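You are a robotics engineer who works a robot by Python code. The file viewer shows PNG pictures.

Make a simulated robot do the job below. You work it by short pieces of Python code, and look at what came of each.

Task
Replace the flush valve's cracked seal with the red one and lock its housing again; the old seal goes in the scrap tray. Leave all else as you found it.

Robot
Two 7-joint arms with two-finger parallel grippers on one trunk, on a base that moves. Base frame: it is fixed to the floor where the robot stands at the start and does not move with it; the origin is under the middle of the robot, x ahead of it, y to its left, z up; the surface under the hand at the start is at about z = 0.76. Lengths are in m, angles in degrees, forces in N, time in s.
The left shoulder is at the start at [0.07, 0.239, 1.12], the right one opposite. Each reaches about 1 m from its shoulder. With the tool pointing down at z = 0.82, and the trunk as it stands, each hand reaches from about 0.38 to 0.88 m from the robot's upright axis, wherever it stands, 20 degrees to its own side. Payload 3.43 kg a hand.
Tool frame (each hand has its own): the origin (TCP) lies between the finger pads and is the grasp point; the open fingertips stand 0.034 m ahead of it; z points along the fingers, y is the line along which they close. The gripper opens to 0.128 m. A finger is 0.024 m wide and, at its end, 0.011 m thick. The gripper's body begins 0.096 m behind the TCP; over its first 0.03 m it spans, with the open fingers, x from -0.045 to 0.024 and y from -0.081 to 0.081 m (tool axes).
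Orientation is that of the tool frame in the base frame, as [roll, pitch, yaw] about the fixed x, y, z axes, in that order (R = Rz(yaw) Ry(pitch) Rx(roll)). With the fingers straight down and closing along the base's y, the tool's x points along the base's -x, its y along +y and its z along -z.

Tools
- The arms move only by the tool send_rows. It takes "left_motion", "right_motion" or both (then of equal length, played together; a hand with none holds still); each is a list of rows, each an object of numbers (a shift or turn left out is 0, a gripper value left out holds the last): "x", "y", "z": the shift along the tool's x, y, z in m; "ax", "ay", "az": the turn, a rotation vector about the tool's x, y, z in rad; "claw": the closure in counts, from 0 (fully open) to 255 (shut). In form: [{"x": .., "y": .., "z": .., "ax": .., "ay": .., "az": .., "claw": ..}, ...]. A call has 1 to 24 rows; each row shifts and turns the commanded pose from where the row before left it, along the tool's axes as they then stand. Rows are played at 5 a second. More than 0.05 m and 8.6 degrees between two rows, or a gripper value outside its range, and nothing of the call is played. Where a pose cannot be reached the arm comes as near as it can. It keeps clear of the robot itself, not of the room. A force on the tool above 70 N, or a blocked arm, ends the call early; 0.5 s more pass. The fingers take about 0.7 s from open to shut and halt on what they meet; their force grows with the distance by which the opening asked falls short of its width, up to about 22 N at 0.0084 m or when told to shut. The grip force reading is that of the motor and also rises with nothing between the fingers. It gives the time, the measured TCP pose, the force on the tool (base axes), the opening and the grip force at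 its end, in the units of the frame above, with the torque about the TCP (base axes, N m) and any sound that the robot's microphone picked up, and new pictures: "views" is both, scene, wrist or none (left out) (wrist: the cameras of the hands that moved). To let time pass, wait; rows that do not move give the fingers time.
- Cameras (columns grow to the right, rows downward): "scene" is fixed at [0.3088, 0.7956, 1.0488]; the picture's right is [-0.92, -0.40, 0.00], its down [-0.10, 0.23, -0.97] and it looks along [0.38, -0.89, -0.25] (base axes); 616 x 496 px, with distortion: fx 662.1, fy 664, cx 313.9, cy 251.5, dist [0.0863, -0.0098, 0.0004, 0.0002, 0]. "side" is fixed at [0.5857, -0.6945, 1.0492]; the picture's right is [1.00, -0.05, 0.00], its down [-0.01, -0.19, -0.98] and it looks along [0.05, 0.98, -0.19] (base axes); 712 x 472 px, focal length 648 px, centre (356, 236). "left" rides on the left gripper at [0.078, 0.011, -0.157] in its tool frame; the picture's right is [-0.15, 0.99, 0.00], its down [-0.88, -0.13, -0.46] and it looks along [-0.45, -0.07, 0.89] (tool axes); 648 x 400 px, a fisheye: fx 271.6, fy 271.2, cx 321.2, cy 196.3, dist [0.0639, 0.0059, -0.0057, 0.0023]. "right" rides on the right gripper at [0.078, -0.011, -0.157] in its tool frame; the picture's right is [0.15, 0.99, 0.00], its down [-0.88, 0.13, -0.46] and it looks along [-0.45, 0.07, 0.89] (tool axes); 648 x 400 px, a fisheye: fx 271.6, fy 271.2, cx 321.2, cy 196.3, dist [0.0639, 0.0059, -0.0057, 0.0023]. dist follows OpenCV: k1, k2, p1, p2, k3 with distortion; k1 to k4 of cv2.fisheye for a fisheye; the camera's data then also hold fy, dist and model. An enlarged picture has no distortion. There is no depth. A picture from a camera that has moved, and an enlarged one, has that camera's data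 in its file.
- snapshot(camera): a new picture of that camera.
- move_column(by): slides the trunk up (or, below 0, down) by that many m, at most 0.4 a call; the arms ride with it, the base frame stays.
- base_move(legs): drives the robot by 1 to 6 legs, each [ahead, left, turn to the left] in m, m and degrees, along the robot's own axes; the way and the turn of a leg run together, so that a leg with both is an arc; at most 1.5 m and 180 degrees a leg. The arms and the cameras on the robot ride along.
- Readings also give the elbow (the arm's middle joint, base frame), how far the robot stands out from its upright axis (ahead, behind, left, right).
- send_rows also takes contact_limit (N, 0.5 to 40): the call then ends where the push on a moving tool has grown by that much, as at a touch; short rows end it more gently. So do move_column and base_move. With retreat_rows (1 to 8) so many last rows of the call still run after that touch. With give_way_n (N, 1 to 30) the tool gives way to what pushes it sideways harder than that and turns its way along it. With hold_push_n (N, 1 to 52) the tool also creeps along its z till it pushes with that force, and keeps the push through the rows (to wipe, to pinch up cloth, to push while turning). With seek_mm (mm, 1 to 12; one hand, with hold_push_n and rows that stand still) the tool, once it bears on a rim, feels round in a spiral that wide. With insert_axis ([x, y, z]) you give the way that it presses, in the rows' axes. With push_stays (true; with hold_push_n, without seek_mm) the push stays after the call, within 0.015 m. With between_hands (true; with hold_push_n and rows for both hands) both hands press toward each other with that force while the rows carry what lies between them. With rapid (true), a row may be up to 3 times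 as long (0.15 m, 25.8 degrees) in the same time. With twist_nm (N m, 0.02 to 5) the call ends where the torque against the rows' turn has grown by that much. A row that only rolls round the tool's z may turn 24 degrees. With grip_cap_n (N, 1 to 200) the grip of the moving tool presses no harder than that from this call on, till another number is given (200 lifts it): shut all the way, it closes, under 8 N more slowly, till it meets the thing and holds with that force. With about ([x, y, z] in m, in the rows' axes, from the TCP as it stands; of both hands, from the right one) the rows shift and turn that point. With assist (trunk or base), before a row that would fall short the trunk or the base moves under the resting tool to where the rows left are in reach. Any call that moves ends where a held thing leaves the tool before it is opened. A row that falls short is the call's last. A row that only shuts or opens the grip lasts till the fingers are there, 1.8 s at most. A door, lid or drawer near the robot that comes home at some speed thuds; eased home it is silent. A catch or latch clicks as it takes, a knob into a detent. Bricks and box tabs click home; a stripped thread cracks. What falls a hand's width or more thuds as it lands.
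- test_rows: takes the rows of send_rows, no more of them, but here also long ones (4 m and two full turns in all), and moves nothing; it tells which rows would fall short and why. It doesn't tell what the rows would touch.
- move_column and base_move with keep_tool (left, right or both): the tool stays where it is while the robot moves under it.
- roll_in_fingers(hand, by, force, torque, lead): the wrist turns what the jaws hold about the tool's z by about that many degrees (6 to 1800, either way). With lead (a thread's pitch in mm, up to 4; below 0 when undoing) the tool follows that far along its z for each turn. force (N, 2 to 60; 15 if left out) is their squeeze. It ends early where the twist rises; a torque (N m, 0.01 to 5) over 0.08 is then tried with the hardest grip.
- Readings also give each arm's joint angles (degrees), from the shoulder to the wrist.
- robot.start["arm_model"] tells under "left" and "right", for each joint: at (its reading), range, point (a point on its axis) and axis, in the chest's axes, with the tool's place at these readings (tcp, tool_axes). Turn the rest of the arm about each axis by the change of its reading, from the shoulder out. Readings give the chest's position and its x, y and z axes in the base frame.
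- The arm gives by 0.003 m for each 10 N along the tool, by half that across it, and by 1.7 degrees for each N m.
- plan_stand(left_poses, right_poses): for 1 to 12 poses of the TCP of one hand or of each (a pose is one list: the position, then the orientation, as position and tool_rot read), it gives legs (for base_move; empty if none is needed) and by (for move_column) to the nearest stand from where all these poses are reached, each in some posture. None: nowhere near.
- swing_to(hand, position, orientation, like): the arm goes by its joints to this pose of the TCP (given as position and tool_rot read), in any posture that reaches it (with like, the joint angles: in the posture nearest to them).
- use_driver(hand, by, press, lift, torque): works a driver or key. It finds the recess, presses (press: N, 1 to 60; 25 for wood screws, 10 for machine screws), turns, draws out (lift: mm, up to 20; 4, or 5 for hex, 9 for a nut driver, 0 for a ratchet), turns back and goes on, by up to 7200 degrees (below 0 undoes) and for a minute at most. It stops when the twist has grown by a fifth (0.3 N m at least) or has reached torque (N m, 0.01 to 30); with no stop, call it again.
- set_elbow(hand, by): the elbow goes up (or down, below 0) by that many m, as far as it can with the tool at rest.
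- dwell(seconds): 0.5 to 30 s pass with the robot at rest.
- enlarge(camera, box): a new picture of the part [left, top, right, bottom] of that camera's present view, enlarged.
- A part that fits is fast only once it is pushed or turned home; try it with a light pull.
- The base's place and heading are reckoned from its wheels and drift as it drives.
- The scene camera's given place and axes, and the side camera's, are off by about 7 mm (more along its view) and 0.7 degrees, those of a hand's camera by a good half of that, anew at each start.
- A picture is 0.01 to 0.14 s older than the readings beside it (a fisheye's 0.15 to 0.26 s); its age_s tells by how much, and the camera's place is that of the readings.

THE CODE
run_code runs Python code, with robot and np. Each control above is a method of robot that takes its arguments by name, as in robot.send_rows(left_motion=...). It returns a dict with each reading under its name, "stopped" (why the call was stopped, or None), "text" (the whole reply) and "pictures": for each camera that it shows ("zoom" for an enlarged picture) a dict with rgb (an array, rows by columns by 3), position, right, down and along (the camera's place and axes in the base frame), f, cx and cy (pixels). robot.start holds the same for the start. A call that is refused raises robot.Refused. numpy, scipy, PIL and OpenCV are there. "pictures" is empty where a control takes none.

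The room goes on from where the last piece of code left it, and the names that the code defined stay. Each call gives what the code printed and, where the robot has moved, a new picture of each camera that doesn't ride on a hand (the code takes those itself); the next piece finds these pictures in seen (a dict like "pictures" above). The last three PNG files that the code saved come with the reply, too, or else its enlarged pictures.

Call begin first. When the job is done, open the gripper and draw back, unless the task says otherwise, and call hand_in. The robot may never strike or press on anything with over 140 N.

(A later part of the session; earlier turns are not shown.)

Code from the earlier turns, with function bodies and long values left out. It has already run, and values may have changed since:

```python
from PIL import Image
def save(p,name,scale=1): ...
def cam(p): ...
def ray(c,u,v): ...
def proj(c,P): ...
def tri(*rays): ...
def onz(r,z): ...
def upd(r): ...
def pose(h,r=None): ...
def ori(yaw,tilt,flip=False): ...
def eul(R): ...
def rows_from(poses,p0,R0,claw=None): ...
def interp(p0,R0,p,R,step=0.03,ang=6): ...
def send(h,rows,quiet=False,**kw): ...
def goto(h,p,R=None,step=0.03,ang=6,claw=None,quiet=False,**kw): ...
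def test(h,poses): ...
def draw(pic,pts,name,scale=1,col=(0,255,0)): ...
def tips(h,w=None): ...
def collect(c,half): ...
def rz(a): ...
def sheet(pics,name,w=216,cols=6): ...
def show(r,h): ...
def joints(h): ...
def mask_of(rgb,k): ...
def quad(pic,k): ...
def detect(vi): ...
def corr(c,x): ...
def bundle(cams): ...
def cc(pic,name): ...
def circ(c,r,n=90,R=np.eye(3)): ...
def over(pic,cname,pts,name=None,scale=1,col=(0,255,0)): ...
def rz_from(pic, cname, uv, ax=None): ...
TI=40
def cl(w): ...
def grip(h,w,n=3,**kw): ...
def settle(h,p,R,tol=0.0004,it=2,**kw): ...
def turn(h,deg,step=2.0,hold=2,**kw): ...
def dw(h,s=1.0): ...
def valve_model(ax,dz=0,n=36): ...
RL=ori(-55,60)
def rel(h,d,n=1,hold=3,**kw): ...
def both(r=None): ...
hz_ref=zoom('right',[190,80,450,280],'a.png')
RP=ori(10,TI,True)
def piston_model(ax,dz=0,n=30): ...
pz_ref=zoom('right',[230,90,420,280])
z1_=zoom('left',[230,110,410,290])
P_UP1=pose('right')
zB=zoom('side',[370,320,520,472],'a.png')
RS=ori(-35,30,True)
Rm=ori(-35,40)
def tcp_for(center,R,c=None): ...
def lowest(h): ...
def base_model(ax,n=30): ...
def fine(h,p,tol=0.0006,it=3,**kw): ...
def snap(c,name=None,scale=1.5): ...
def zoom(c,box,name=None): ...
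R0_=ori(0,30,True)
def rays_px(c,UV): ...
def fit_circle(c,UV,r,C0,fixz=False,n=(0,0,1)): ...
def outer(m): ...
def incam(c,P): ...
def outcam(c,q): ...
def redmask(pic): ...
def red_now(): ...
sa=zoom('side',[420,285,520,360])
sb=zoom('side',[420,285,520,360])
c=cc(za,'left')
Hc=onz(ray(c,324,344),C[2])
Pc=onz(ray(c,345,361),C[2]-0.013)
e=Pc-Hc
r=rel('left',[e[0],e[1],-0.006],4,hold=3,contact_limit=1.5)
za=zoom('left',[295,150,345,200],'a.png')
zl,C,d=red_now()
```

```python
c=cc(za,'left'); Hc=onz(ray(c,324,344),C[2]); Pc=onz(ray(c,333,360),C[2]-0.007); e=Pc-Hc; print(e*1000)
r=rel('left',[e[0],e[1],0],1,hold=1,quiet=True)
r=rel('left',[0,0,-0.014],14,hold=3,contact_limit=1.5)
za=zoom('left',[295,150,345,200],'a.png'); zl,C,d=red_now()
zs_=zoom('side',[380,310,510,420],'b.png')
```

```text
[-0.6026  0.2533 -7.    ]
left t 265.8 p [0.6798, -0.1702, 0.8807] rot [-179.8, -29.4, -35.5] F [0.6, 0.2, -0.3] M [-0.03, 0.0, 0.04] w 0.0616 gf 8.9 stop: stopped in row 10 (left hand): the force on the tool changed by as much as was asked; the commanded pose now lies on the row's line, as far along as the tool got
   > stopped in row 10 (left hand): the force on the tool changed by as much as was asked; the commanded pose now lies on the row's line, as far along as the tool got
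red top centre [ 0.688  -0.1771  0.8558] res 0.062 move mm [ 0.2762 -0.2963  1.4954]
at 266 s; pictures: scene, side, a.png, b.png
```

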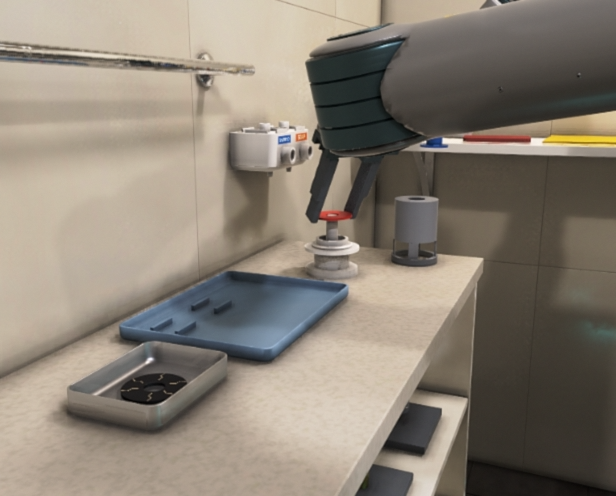

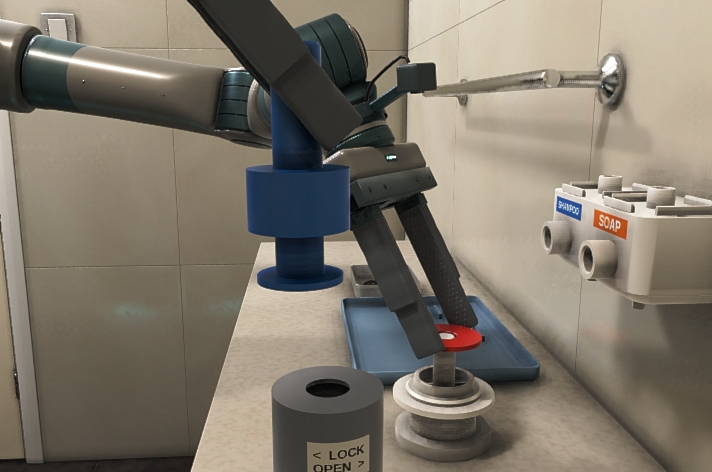

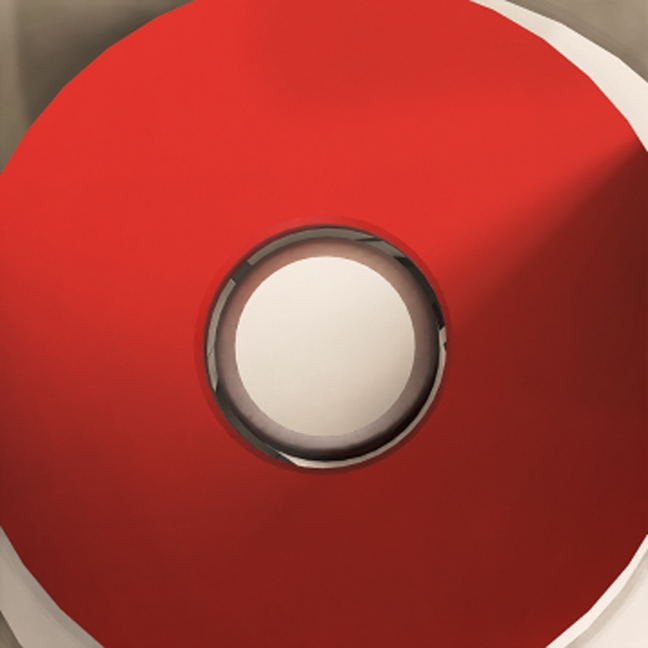

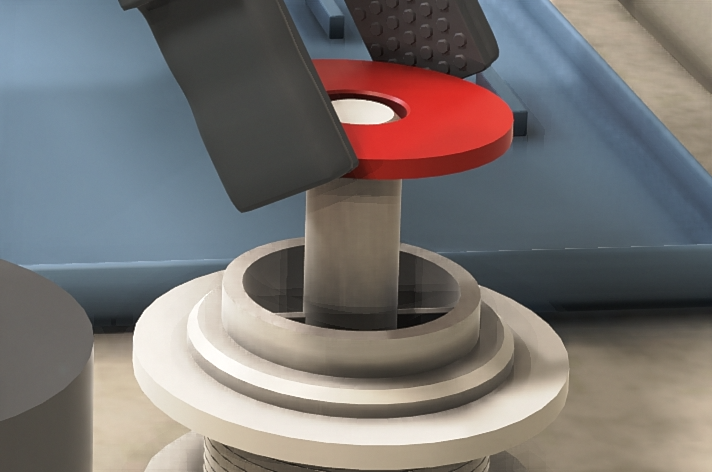

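```python
r=rel('left',[0,0,-0.016],12,hold=3,contact_limit=2.5)
za=zoom('left',[285,140,355,210],'a.png')
if not r['stopped']:
    r=rel('left',[0,0,-0.020],20,hold=3,contact_limit=2.5)
r=dw('left',0.6)
zl,C,d=red_now(); save(zl,'b.png')
zs_=zoom('side',[380,330,510,440],'c.png')
```

```text
left t 269.0 p [0.6794, -0.1696, 0.8642] rot [-179.7, -29.5, -35.5] F [0.28, -0.19, 0.08] M [-0.02, 0.01, 0.02] w 0.0616 gf 8.2 stop: None
left t 273.5 p [0.6792, -0.1715, 0.8481] rot [-179.5, -29.7, -35.4] F [0.8, 0.1, 1.3] M [0.04, -0.03, 0.03] w 0.0616 gf 8.4 stop: stopped in row 20 (left hand): the force on the tool changed by as much as was asked; the commanded pose now lies on the row's line, as far along as the tool got
   > stopped in row 20 (left hand): the force on the tool changed by as much as was asked; the commanded pose now lies on the row's line, as far along as the tool got
left t 274.1 p [0.679, -0.1716, 0.8481] rot [-179.7, -29.8, -35.4] F [0.46, 0.43, 0.98] M [0.06, 0.01, 0.02] w 0.0616 gf 8.0 stop: None
red top centre [ 0.6887 -0.1768  0.822 ] res 0.065 move mm [ 0.274  -0.2957  1.734 ]
at 274 s; pictures: scene, side, a.png, b.png, c.png
```

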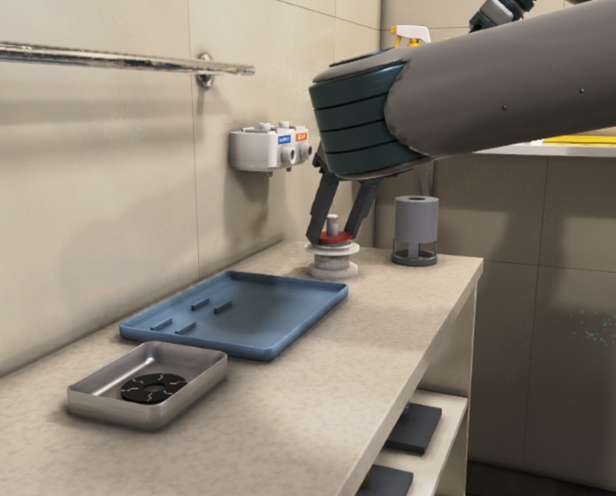

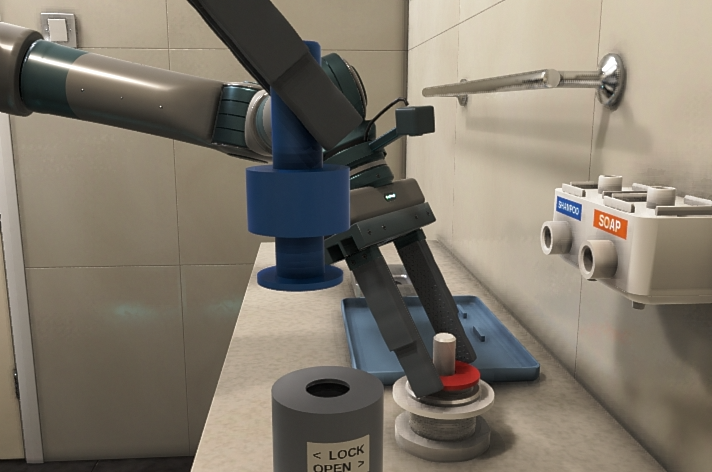

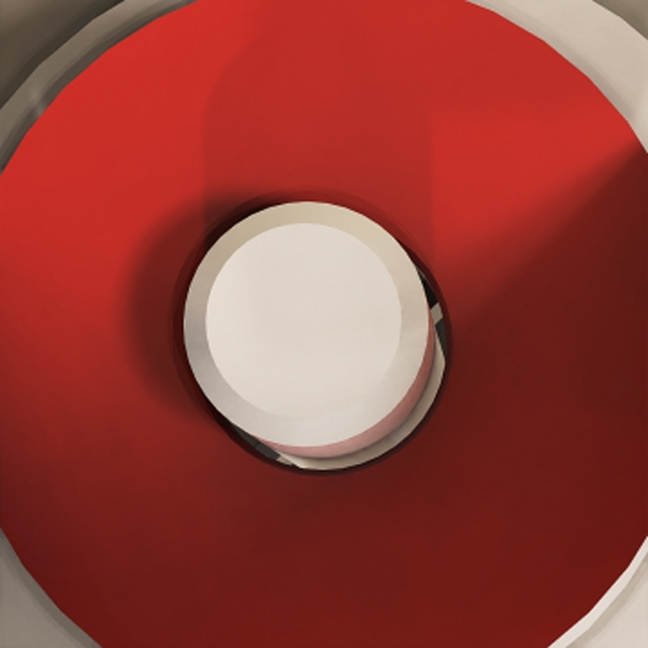

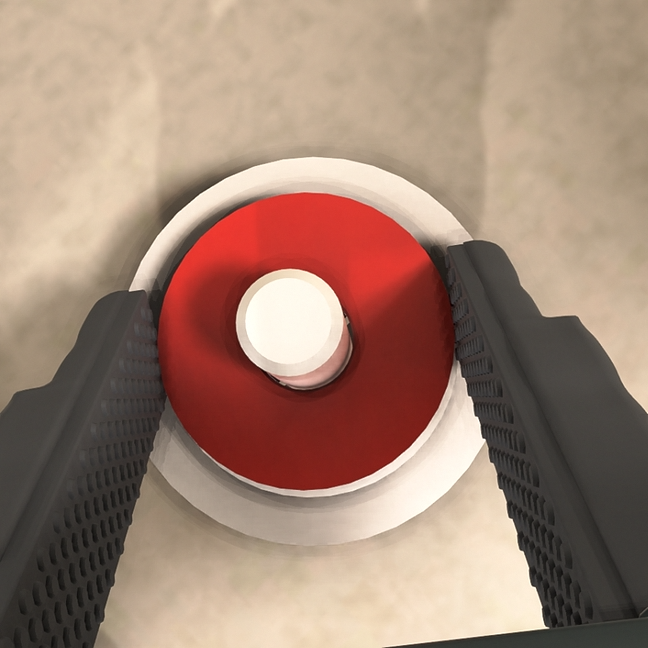

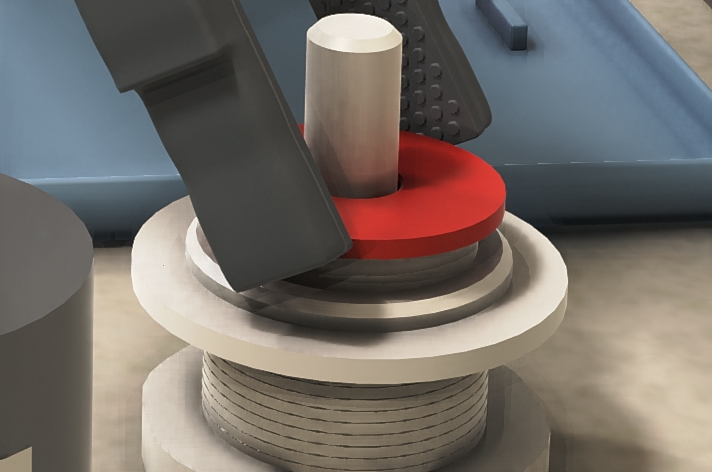

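```python
r=send('left',[{'claw':cl(0.068)},{},{},{},{'claw':cl(0.08)},{},{}])
r=rel('left',[0,0,0.055],11,hold=3)
zl=zoom('left',[250,100,400,250]); c=cc(zl,'left')
C,e=fit_circle(c,outer(redmask(zl)),0.0308,[0.689,-0.177,0.823]); print(C,e)
AX=np.array([0.6885,-0.1768])
over(zl,'left',base_model(AX),'a.png',1.2)
z=zoom('side',[370,320,520,472]); 
Image.fromarray(np.hstack([zB['rgb'],over(z,'side',base_model(AX))]).astype(np.uint8)).save('b.png')
```

```text
left t 276.1 p [0.6788, -0.1716, 0.8476] rot [-179.8, -29.8, -35.4] F [0.02, 0.06, 0.27] M [0.03, -0.03, 0.01] w 0.0793 gf 0.1 stop: None
left t 279.0 p [0.6802, -0.1706, 0.902] rot [-179.8, -29.8, -35.4] F [0.03, 0.23, -0.07] M [0.0, 0.01, -0.03] w 0.0793 gf 0.0 stop: None
[ 0.6874 -0.1771  0.8217] 0.06517820550130601
at 279 s; pictures: scene, side, a.png, b.png
```

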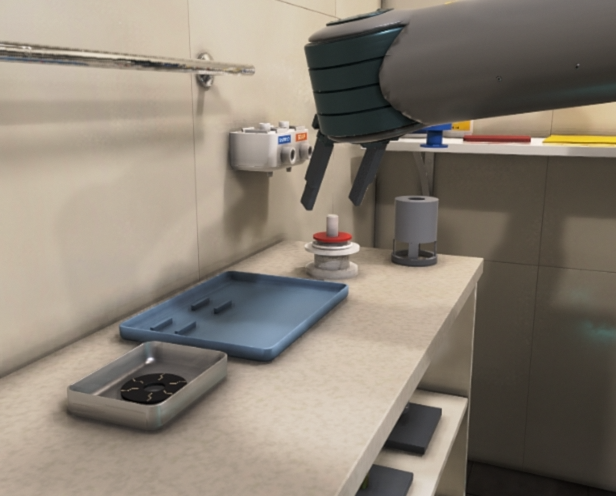

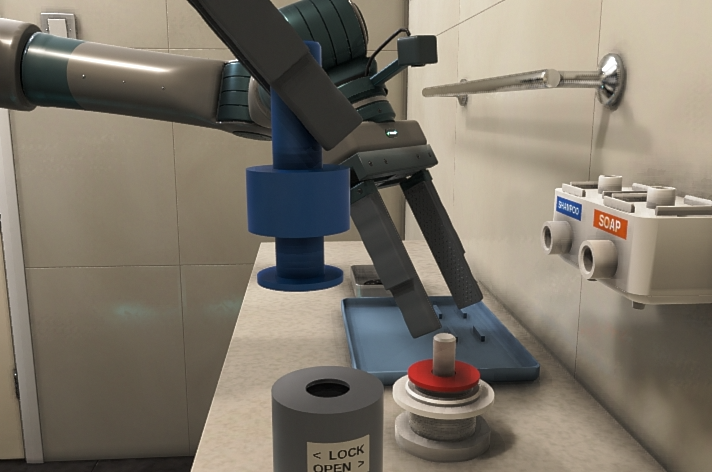

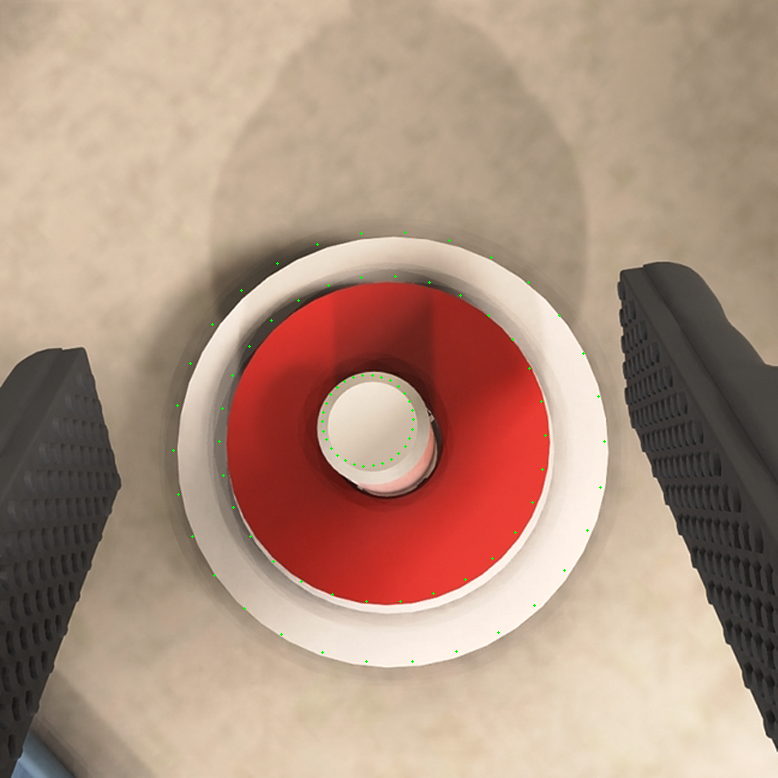

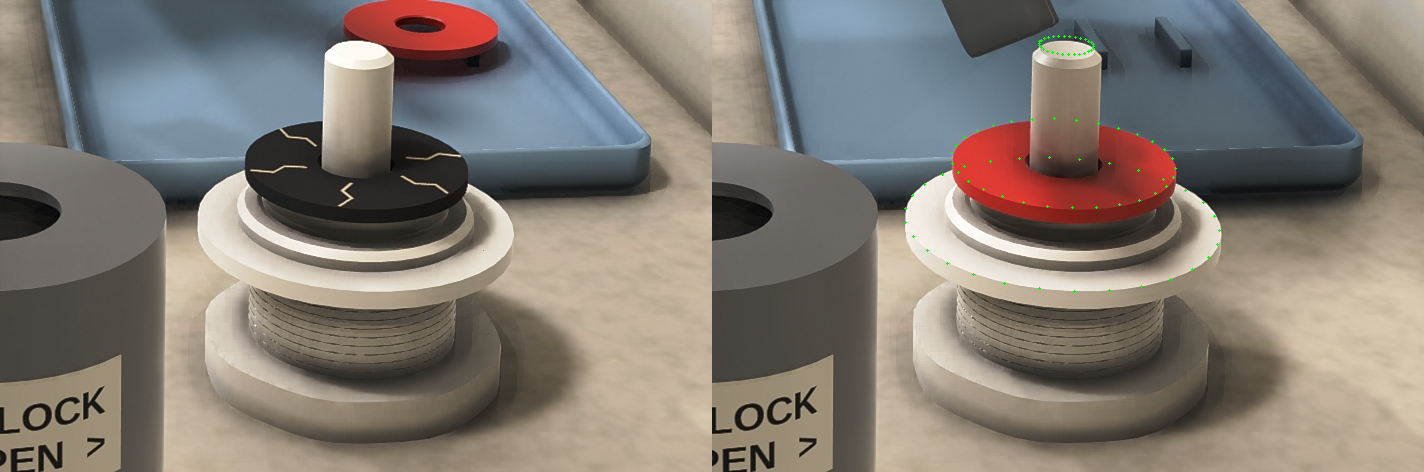

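```python
AX=np.array([0.6883,-0.1770])
r=goto('left',[0.66,-0.12,0.94],RS,step=0.02,claw=0)
for p,R in [([0.60,0.03,0.97],Rm@rz(-179)),([0.60,0.03,0.97],Rm@rz(-90)),([0.60,0.03,0.97],Rm),([0.62,-0.02,0.89],RL)]:
    r=goto('left',p,R,ang=7); joints('left')
HL=np.array([*AX,0.802])-0.0155*RL[:,2]+[0,0,0.001]
r=goto('left',HL-0.08*RL[:,2],RL,step=0.015,contact_limit=6); joints('left')
r=goto('left',HL-0.03*RL[:,2],RL,step=0.012,contact_limit=5); joints('left')
p=snap('left'); im=over(p,'left',base_model(AX)+[tips('left')],None,1.6); Image.fromarray(im[::-1,::-1]).save('a.png')
```

```text
left t 280.3 p [0.6596, -0.12, 0.941] rot [179.9, -30.2, -34.8] F [-0.6, 0.2, 0.4] M [0.0, 0.0, -0.01] w 0.1282 gf 0.0 stop: None
left t 282.0 p [0.6007, 0.0301, 0.9697] rot [-179.3, -39.9, -36.3] F [1.0, 0.1, -0.5] M [0.02, 0.0, 0.05] w 0.1282 gf 0.0 stop: None
left [81.5, 32.7, -72.3, 124.6, -121.2, 81.1, 53.1] elbow [0.4485, 0.4431, 1.0634]
left t 285.3 p [0.6002, 0.0297, 0.9707] rot [-140.0, 0.0, -124.7] F [0.6, -0.5, -0.1] M [-0.01, 0.02, 0.03] w 0.1282 gf 0.1 stop: None
left [94.2, 34.4, -88.1, 124.7, -119.3, 69.9, -28.6] elbow [0.4366, 0.4553, 1.1422]
left t 288.5 p [0.5998, 0.0298, 0.9702] rot [179.6, 39.9, 144.6] F [0.7, -0.8, -0.3] M [0.02, -0.01, -0.02] w 0.1282 gf 0.1 stop: None
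left [108.1, 33.2, -104.6, 124.6, -117.7, 57.7, -112.0] elbow [0.4288, 0.4488, 1.218]
left t 290.1 p [0.6176, -0.0175, 0.8885] rot [-179.6, 59.9, 125.1] F [-0.8, 0.2, -0.6] M [-0.02, 0.01, -0.01] w 0.1282 gf 0.0 stop: None
left [86.2, 37.3, -102.7, 119.4, -150.9, 32.1, -118.9] elbow [0.4264, 0.4742, 1.0815]
left t 294.6 p [0.6413, -0.1099, 0.8521] rot [-179.5, 60.0, 125.3] F [0.5, -0.5, 0.3] M [-0.02, -0.02, 0.01] w 0.1282 gf 0.1 stop: None
left [78.0, 24.4, -97.4, 108.0, -152.9, 35.6, -121.1] elbow [0.4621, 0.3874, 1.0247]
left t 297.1 p [0.6673, -0.1462, 0.8256] rot [179.6, 59.9, 125.0] F [0.2, -0.3, -0.4] M [-0.02, 0.0, -0.01] w 0.1282 gf 0.0 stop: None
left [75.8, 18.7, -97.6, 99.3, -153.9, 33.4, -122.0] elbow [0.4736, 0.3462, 1.0093]
at 297 s; pictures: scene, side, a.png
```

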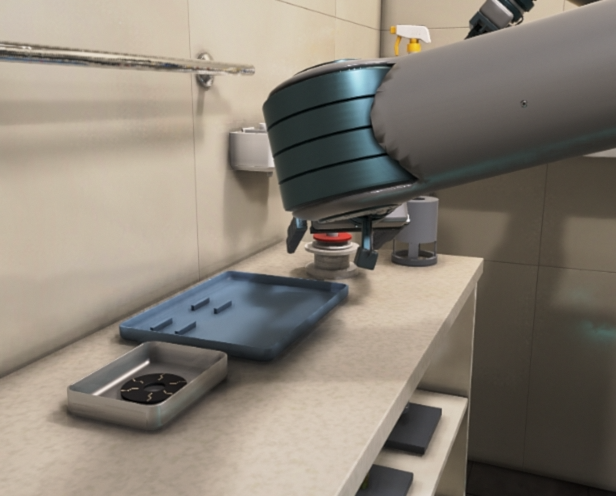

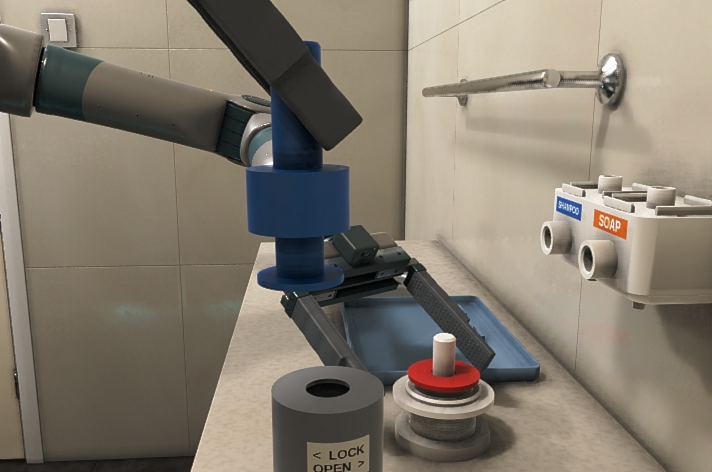

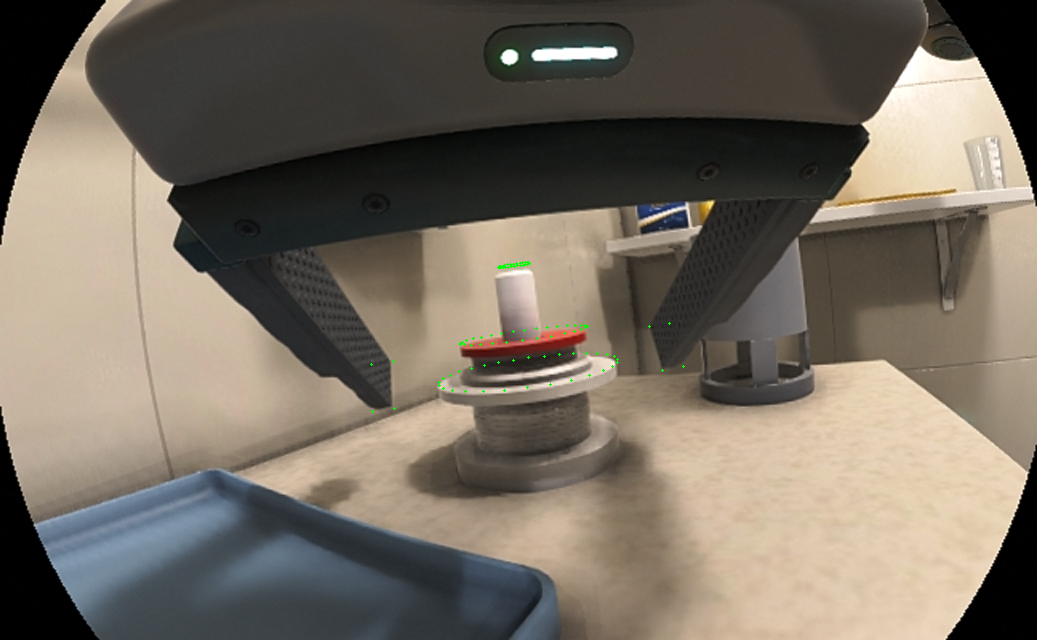

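```python
r=goto('left',HL,RL,step=0.008,contact_limit=4)
r=grip('left',0.097)
z=zoom('left',[230,110,410,290])
Image.fromarray(np.hstack([z1_['rgb'][::-1,::-1],z['rgb'][::-1,::-1]]).astype(np.uint8)).save('a.png')
```

```text
left t 298.7 p [0.6803, -0.1659, 0.8105] rot [179.9, 60.2, 124.8] F [-0.1, -0.6, 0.4] M [-0.03, 0.0, 0.0] w 0.1282 gf 0.1 stop: None
left t 300.8 p [0.6802, -0.1655, 0.8102] rot [179.9, 60.1, 124.8] F [-0.13, 0.02, 0.02] M [-0.02, -0.03, -0.02] w 0.0966 gf 0.1 stop: None
at 301 s; pictures: scene, side, a.png
```

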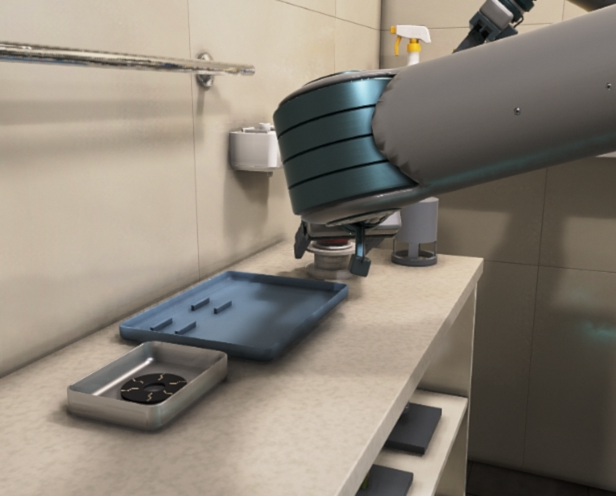

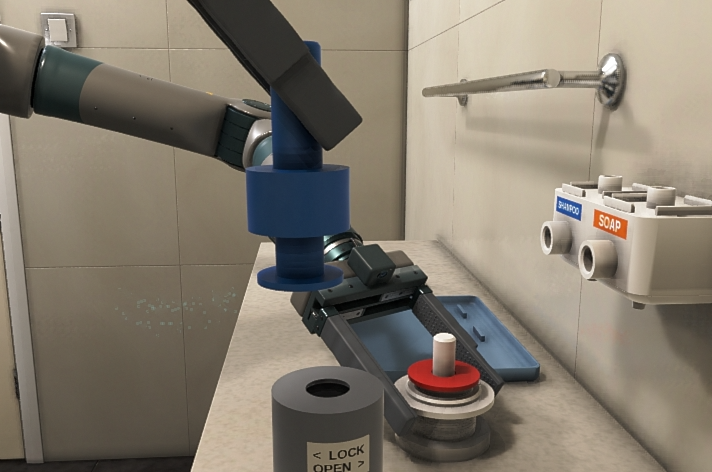

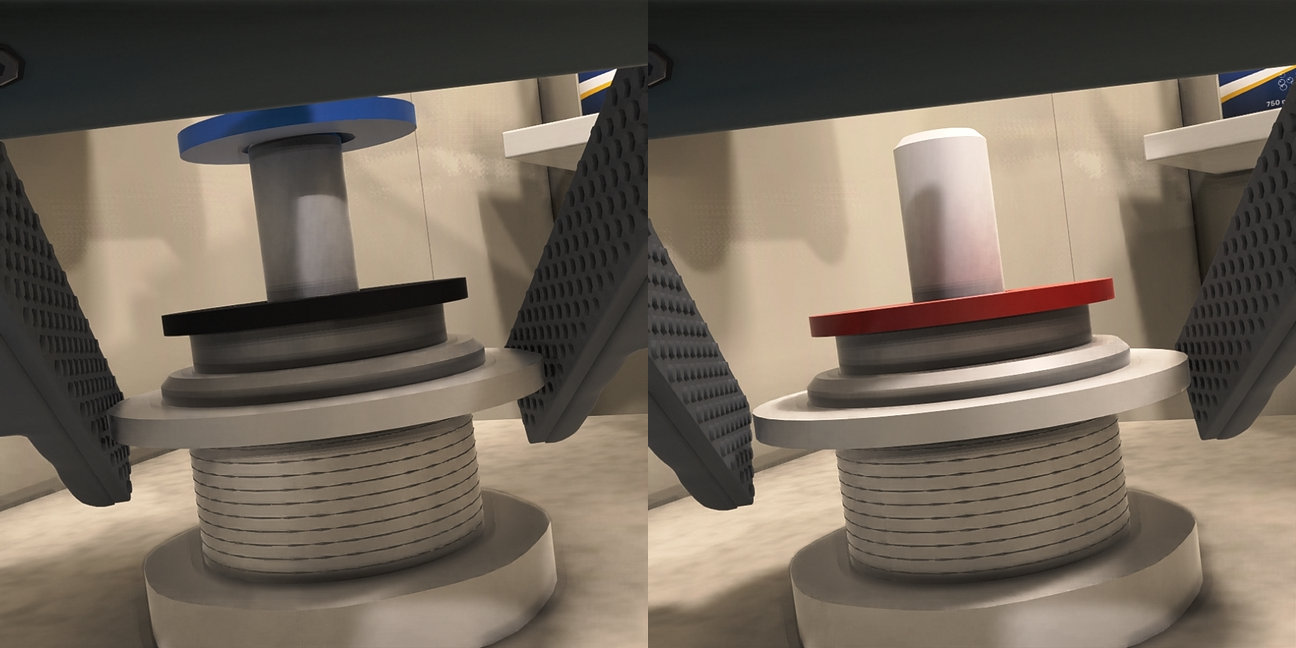

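```python
r=send('left',[{'claw':255}]+[{}]*6,grip_cap_n=7)
r=send('left',[{'claw':255}]+[{}]*3,grip_cap_n=200)
RPg=P_UP1[1]
r=goto('right',[0.66,-0.21,1.04],RPg,step=0.025)
r=goto('right',[0.6885,-0.177,0.995],RPg,step=0.015)
r=goto('right',[0.6885,-0.177,0.968],RPg,step=0.005,contact_limit=2.5); r=dw('right',0.6); both()
zl=zoom('left',[260,190,390,290]); Image.fromarray(zl['rgb'][::-1,::-1].astype(np.uint8)).save('a.png')
zs_=zoom('side',[395,290,495,380],'b.png')
z=zoom('right',[230,90,420,280])
Image.fromarray(np.hstack([pz_ref['rgb'],z['rgb']]).astype(np.uint8)).save('c.png')
```

```text
left t 303.2 p [0.6802, -0.1659, 0.8103] rot [-179.6, 60.1, 125.1] F [0.23, 0.13, 0.38] M [-0.02, -0.09, 0.04] w 0.086 gf 6.2 stop: None
left t 304.1 p [0.6806, -0.1659, 0.8103] rot [-179.6, 60.1, 124.9] F [-0.78, 0.12, 0.69] M [-0.06, -0.02, 0.01] w 0.0859 gf 21.5 stop: None
right t 306.2 p [0.6602, -0.2092, 1.038] rot [179.5, -40.4, 10.4] F [-0.2, 0.1, -0.8] M [-0.01, -0.02, 0.01] w 0.0259 gf 21.6 stop: None
right t 307.7 p [0.688, -0.1773, 0.9961] rot [179.5, -40.4, 10.4] F [-0.1, 0.5, -1.5] M [0.01, 0.03, 0.02] w 0.0259 gf 21.8 stop: None
right t 309.3 p [0.6898, -0.1764, 0.9692] rot [179.5, -40.4, 10.4] F [-0.1, -0.2, -0.9] M [0.0, 0.01, 0.02] w 0.0259 gf 21.1 stop: None
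right t 309.9 p [0.6898, -0.1763, 0.9692] rot [179.5, -40.4, 10.4] F [-0.06, -0.16, -0.55] M [0.02, 0.01, 0.01] w 0.0259 gf 21.3 stop: None
   r [0.6898, -0.1763, 0.9692] [179.5, -40.4, 10.4] F [-0.06, -0.16, -0.55] M [0.02, 0.01, 0.01] 0.0259
   l [0.6805, -0.1653, 0.8105] [-179.8, 60.1, 125.0] F [0.1, -0.22, 0.69] M [-0.05, -0.06, 0.01] 0.0859
at 310 s; pictures: scene, side, a.png, b.png, c.png
```

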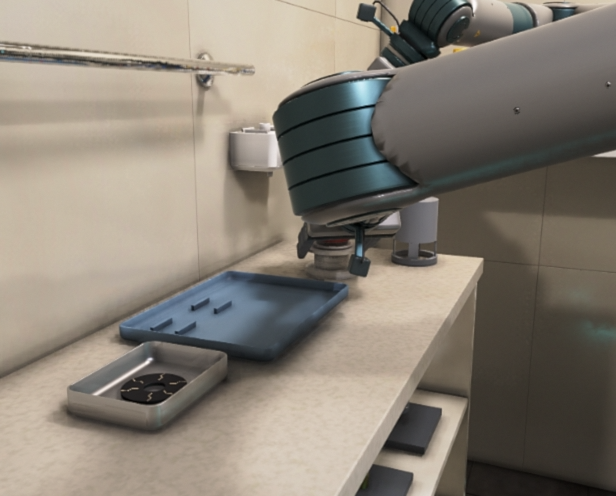

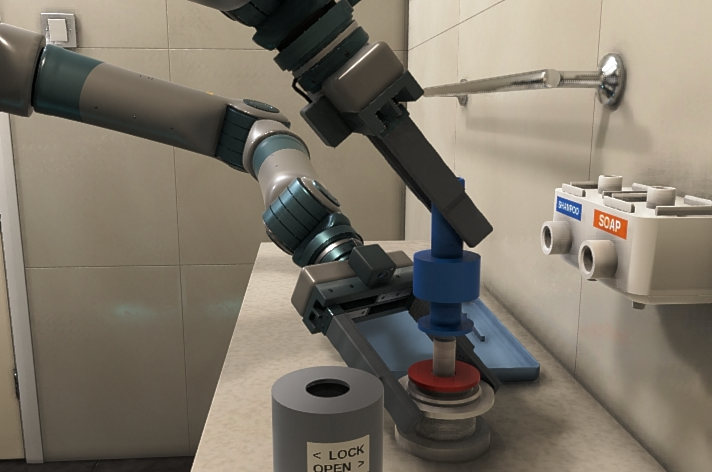

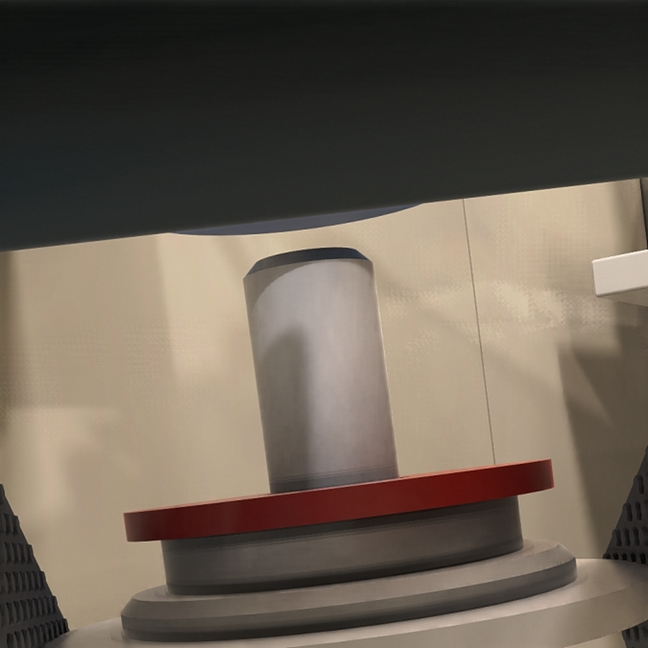

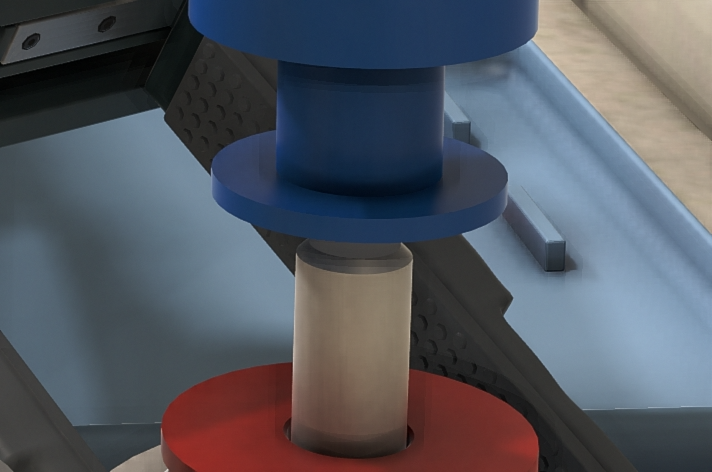

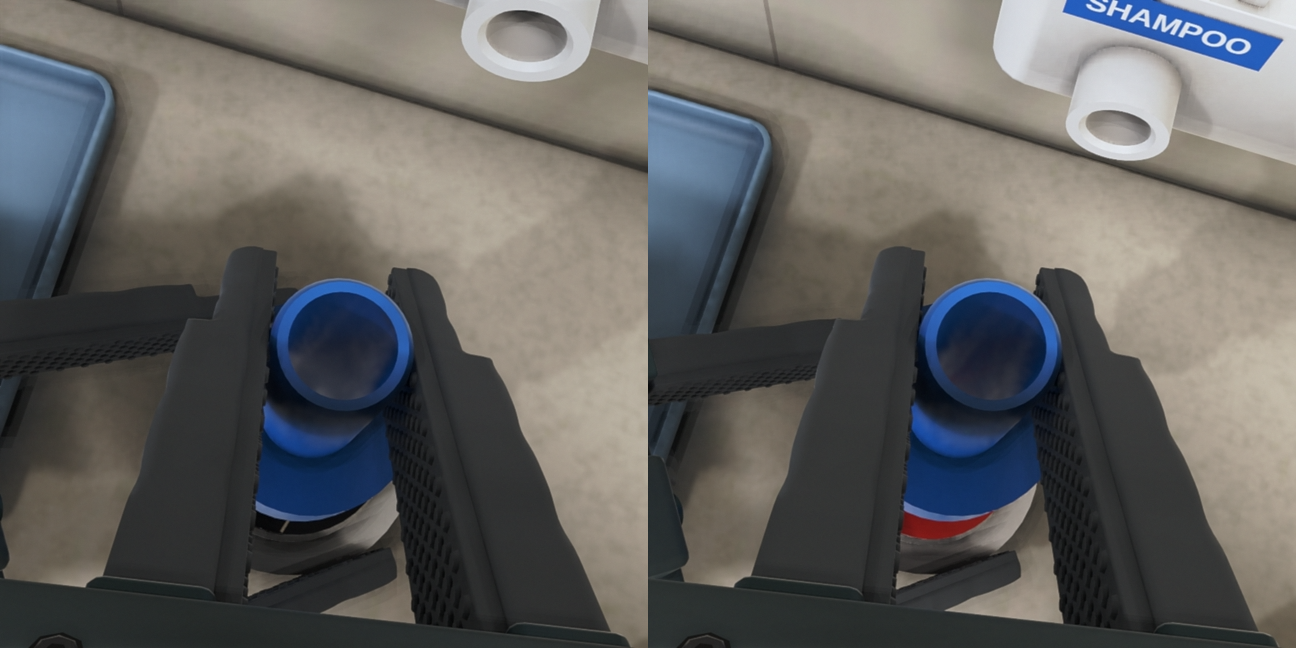

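```python
r=rel('right',[-0.0007,0.0,-0.0055],5,hold=3,contact_limit=2.5); both()
zl=zoom('left',[260,190,390,290]); Image.fromarray(zl['rgb'][::-1,::-1].astype(np.uint8)).save('a.png')
zs_=zoom('side',[395,290,495,380],'b.png')
```

```text
right t 311.7 p [0.6883, -0.1779, 0.9627] rot [179.5, -40.4, 10.4] F [0.25, 0.25, -0.26] M [0.02, 0.02, -0.02] w 0.0259 gf 21.5 stop: None
   r [0.6883, -0.1779, 0.9627] [179.5, -40.4, 10.4] F [0.25, 0.25, -0.26] M [0.02, 0.02, -0.02] 0.0259
   l [0.6805, -0.1653, 0.8105] [-179.8, 60.1, 125.0] F [-0.44, 0.04, 0.68] M [-0.03, -0.05, -0.02] 0.0859
at 312 s; pictures: scene, side, a.png, b.png
```

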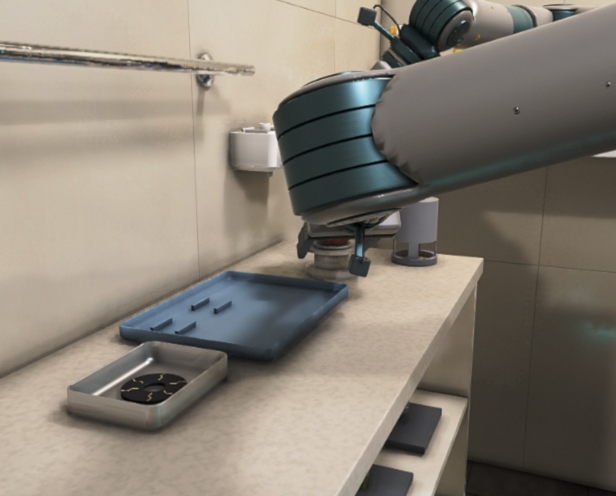

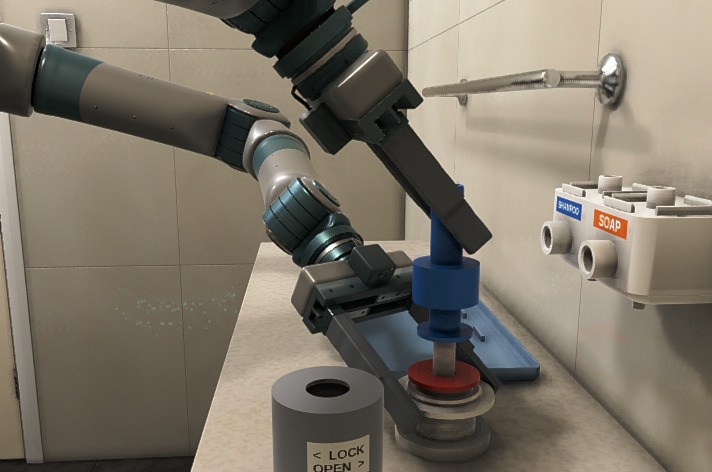

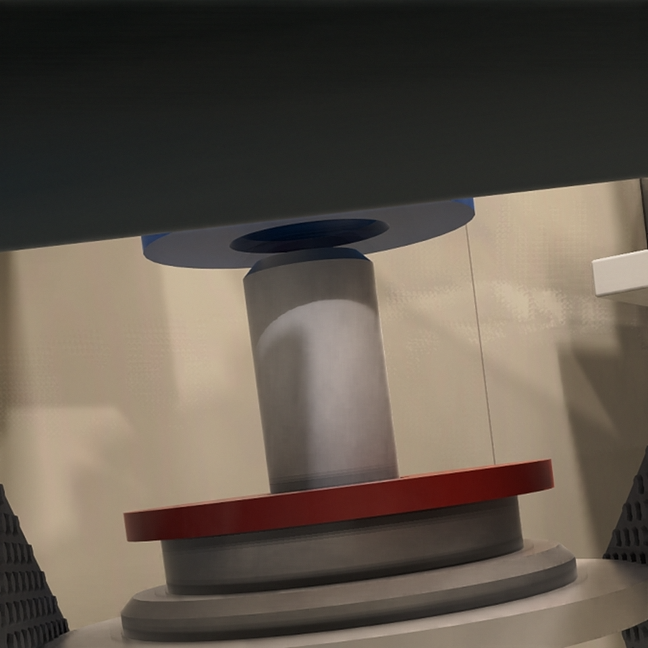

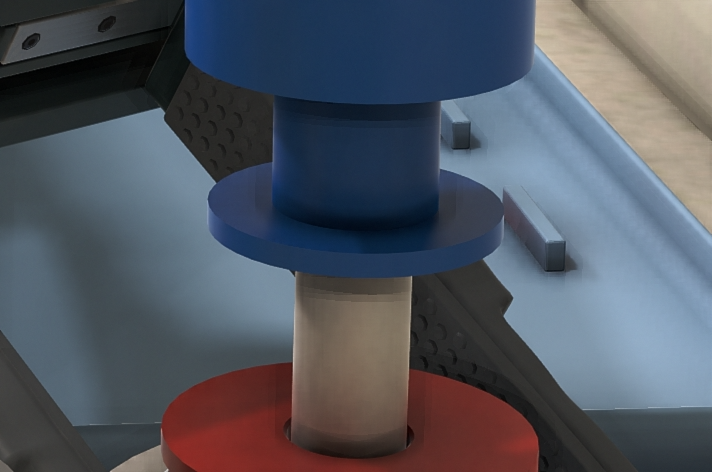

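```python
r=rel('right',[0.0001,0.0009,0],1,hold=1,quiet=True)
r=rel('right',[0,0,-0.012],12,hold=3,contact_limit=2.5); both()
za=zoom('left',[260,190,390,290])
if not r['stopped']:
    r=rel('right',[0,0,-0.018],12,hold=2,contact_limit=2.5); both()
if not r['stopped']:
    r=rel('right',[0,0,-0.009],14,hold=2,contact_limit=2.5)
r=dw('right',0.6); both()
zb=zoom('left',[230,110,410,290])
Image.fromarray(np.hstack([za['rgb'][::-1,::-1],zb['rgb'][::-1,::-1]]).astype(np.uint8)).save('a.png')
zs_=zoom('side',[380,330,510,440],'b.png')
```

```text
right t 315.4 p [0.6903, -0.1759, 0.951] rot [179.5, -40.3, 10.4] F [-0.06, -0.12, -0.56] M [-0.02, 0.0, -0.01] w 0.0259 gf 21.5 stop: None
   r [0.6903, -0.1759, 0.951] [179.5, -40.3, 10.4] F [-0.06, -0.12, -0.56] M [-0.02, 0.0, -0.01] 0.0259
   l [0.6806, -0.1653, 0.8105] [-179.8, 60.1, 125.0] F [0.0, 0.27, 0.8] M [-0.04, -0.06, -0.01] 0.0859
right t 318.4 p [0.688, -0.1758, 0.934] rot [179.5, -40.4, 10.4] F [-0.31, 0.29, -0.64] M [0.0, -0.04, 0.04] w 0.0259 gf 21.2 stop: None
   r [0.688, -0.1758, 0.934] [179.5, -40.4, 10.4] F [-0.31, 0.29, -0.64] M [0.0, -0.04, 0.04] 0.0259
   l [0.6806, -0.1653, 0.8105] [-179.8, 60.1, 125.0] F [0.36, -0.25, 0.6] M [-0.09, -0.05, 0.0] 0.0859
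right t 321.3 p [0.6887, -0.177, 0.9275] rot [179.7, -40.4, 10.4] F [2.1, 0.8, 1.5] M [-0.04, -0.05, 0.05] w 0.0259 gf 21.3 stop: stopped in row 12 (right hand): the force on the tool changed by as much as was asked; the commanded pose now lies on the row's line, as far along as the tool got
   > stopped in row 12 (right hand): the force on the tool changed by as much as was asked; the commanded pose now lies on the row's line, as far along as the tool got
right t 321.9 p [0.6888, -0.1765, 0.9275] rot [179.3, -40.2, 10.5] F [0.57, -0.8, 1.28] M [-0.09, -0.02, 0.04] w 0.0259 gf 21.4 stop: None
   r [0.6888, -0.1765, 0.9275] [179.3, -40.2, 10.5] F [0.57, -0.8, 1.28] M [-0.09, -0.02, 0.04] 0.0259
   l [0.6805, -0.1653, 0.8105] [-179.8, 60.1, 125.0] F [0.15, 0.03, 0.84] M [0.04, 0.01, 0.04] 0.0859
at 322 s; pictures: scene, side, a.png, b.png
```

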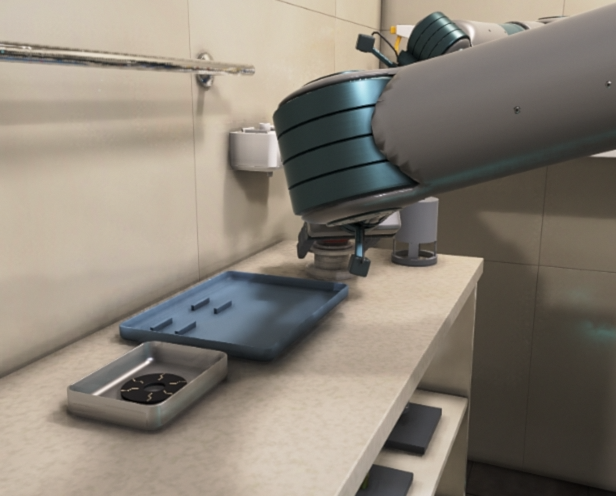

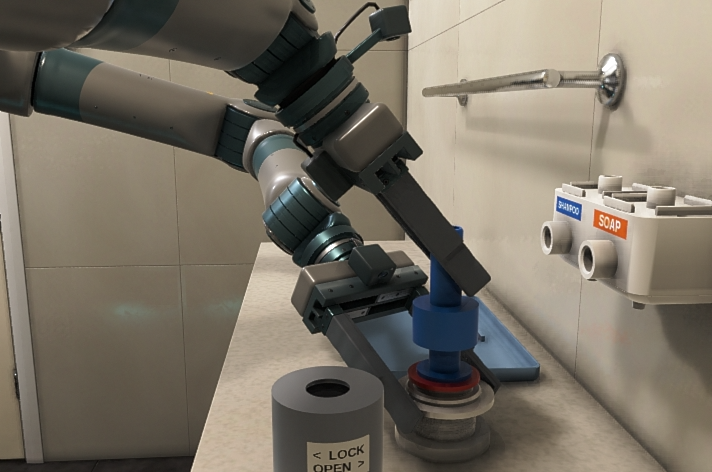

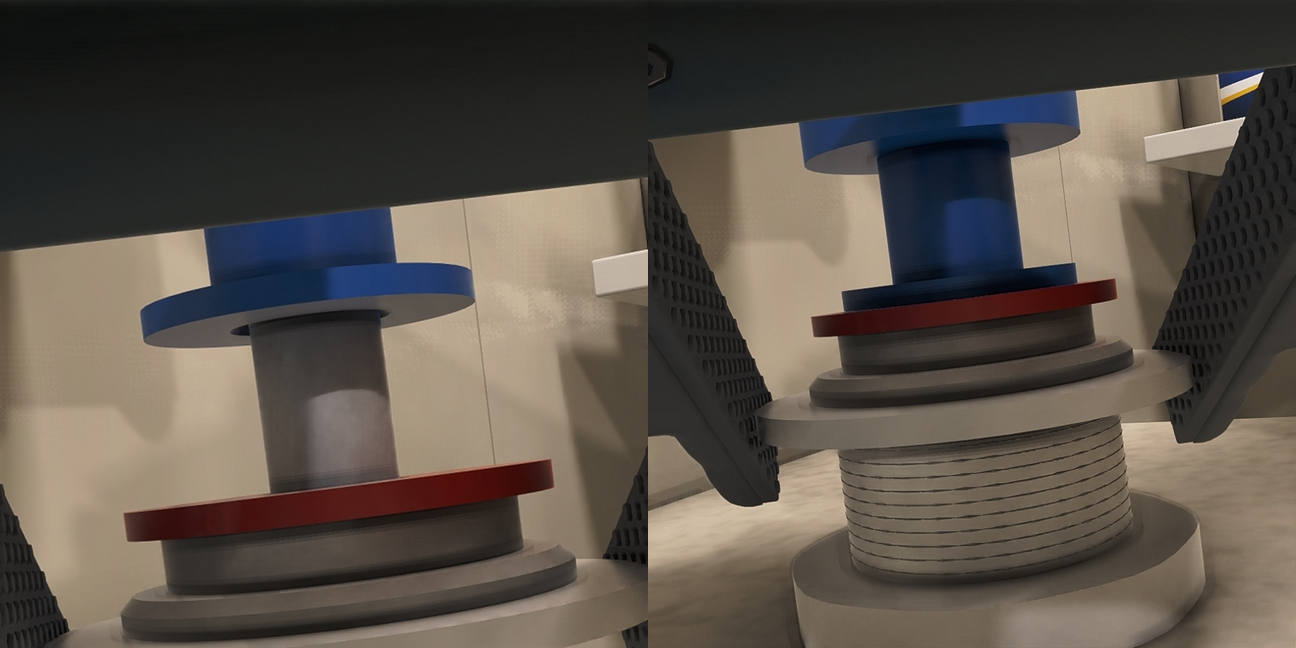

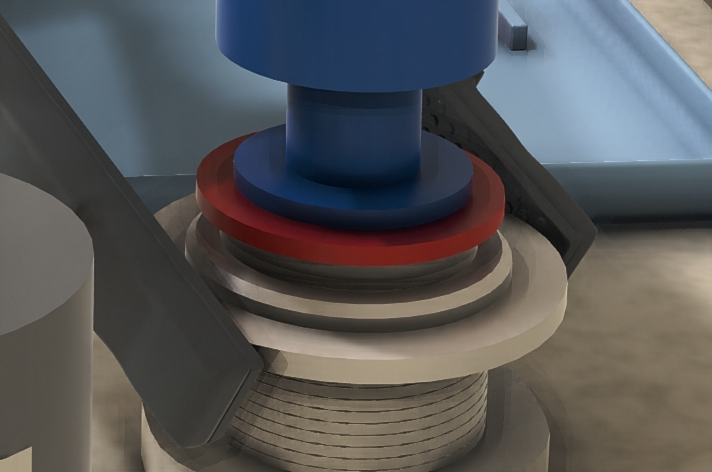

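```python
r=send('right',[{'claw':cl(0.034)},{},{},{},{'claw':cl(0.06)},{},{}])
r=rel('right',-0.07*RP[:,2]+np.array([0,0,0.01]),7,hold=1)
zt=zoom('right',[230,90,420,280]); over(zt,'right',piston_model(AX),'a.png',1.2)
RH=ori(20,TI,True); HP=np.array([0.5870,-0.3078,0.8452])
r=goto('right',[0.56,-0.30,0.98],RH,step=0.025,claw=cl(0.102))
r=goto('right',HP-0.08*RH[:,2]+[0,0,0.01],RH,step=0.02)
r=goto('right',HP,RH,step=0.008,contact_limit=3); r=dw('right',0.6)
z=zoom('right',[190,80,450,280])
Image.fromarray(np.hstack([hz_ref['rgb'],z['rgb']]).astype(np.uint8)).save('b.png')
```

```text
right t 323.6 p [0.6891, -0.1766, 0.9271] rot [179.4, -40.1, 10.4] F [0.03, -0.11, 0.14] M [-0.03, 0.02, -0.04] w 0.0598 gf 0.2 stop: None
right t 325.5 p [0.645, -0.1853, 0.9905] rot [179.6, -40.2, 10.4] F [-0.4, -0.2, 0.1] M [-0.01, 0.01, -0.01] w 0.0598 gf 0.0 stop: None
right t 327.2 p [0.5597, -0.2988, 0.9802] rot [179.7, -40.1, 20.2] F [-0.7, 0.4, -0.7] M [0.01, -0.04, -0.01] w 0.1019 gf 0.1 stop: None
right t 328.5 p [0.5366, -0.3256, 0.9177] rot [-179.7, -40.0, 19.8] F [-0.4, 0.7, -0.7] M [-0.04, -0.02, 0.0] w 0.1019 gf 0.1 stop: None
right t 332.5 p [0.588, -0.3092, 0.8438] rot [179.9, -40.0, 20.0] F [-0.6, 0.0, -0.2] M [-0.01, -0.01, 0.0] w 0.1019 gf 0.0 stop: None
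right t 333.1 p [0.5878, -0.3091, 0.8438] rot [179.9, -40.0, 20.0] F [-0.02, -0.01, 0.12] M [0.0, 0.0, -0.01] w 0.1019 gf 0.0 stop: None
at 333 s; pictures: scene, side, a.png, b.png
```

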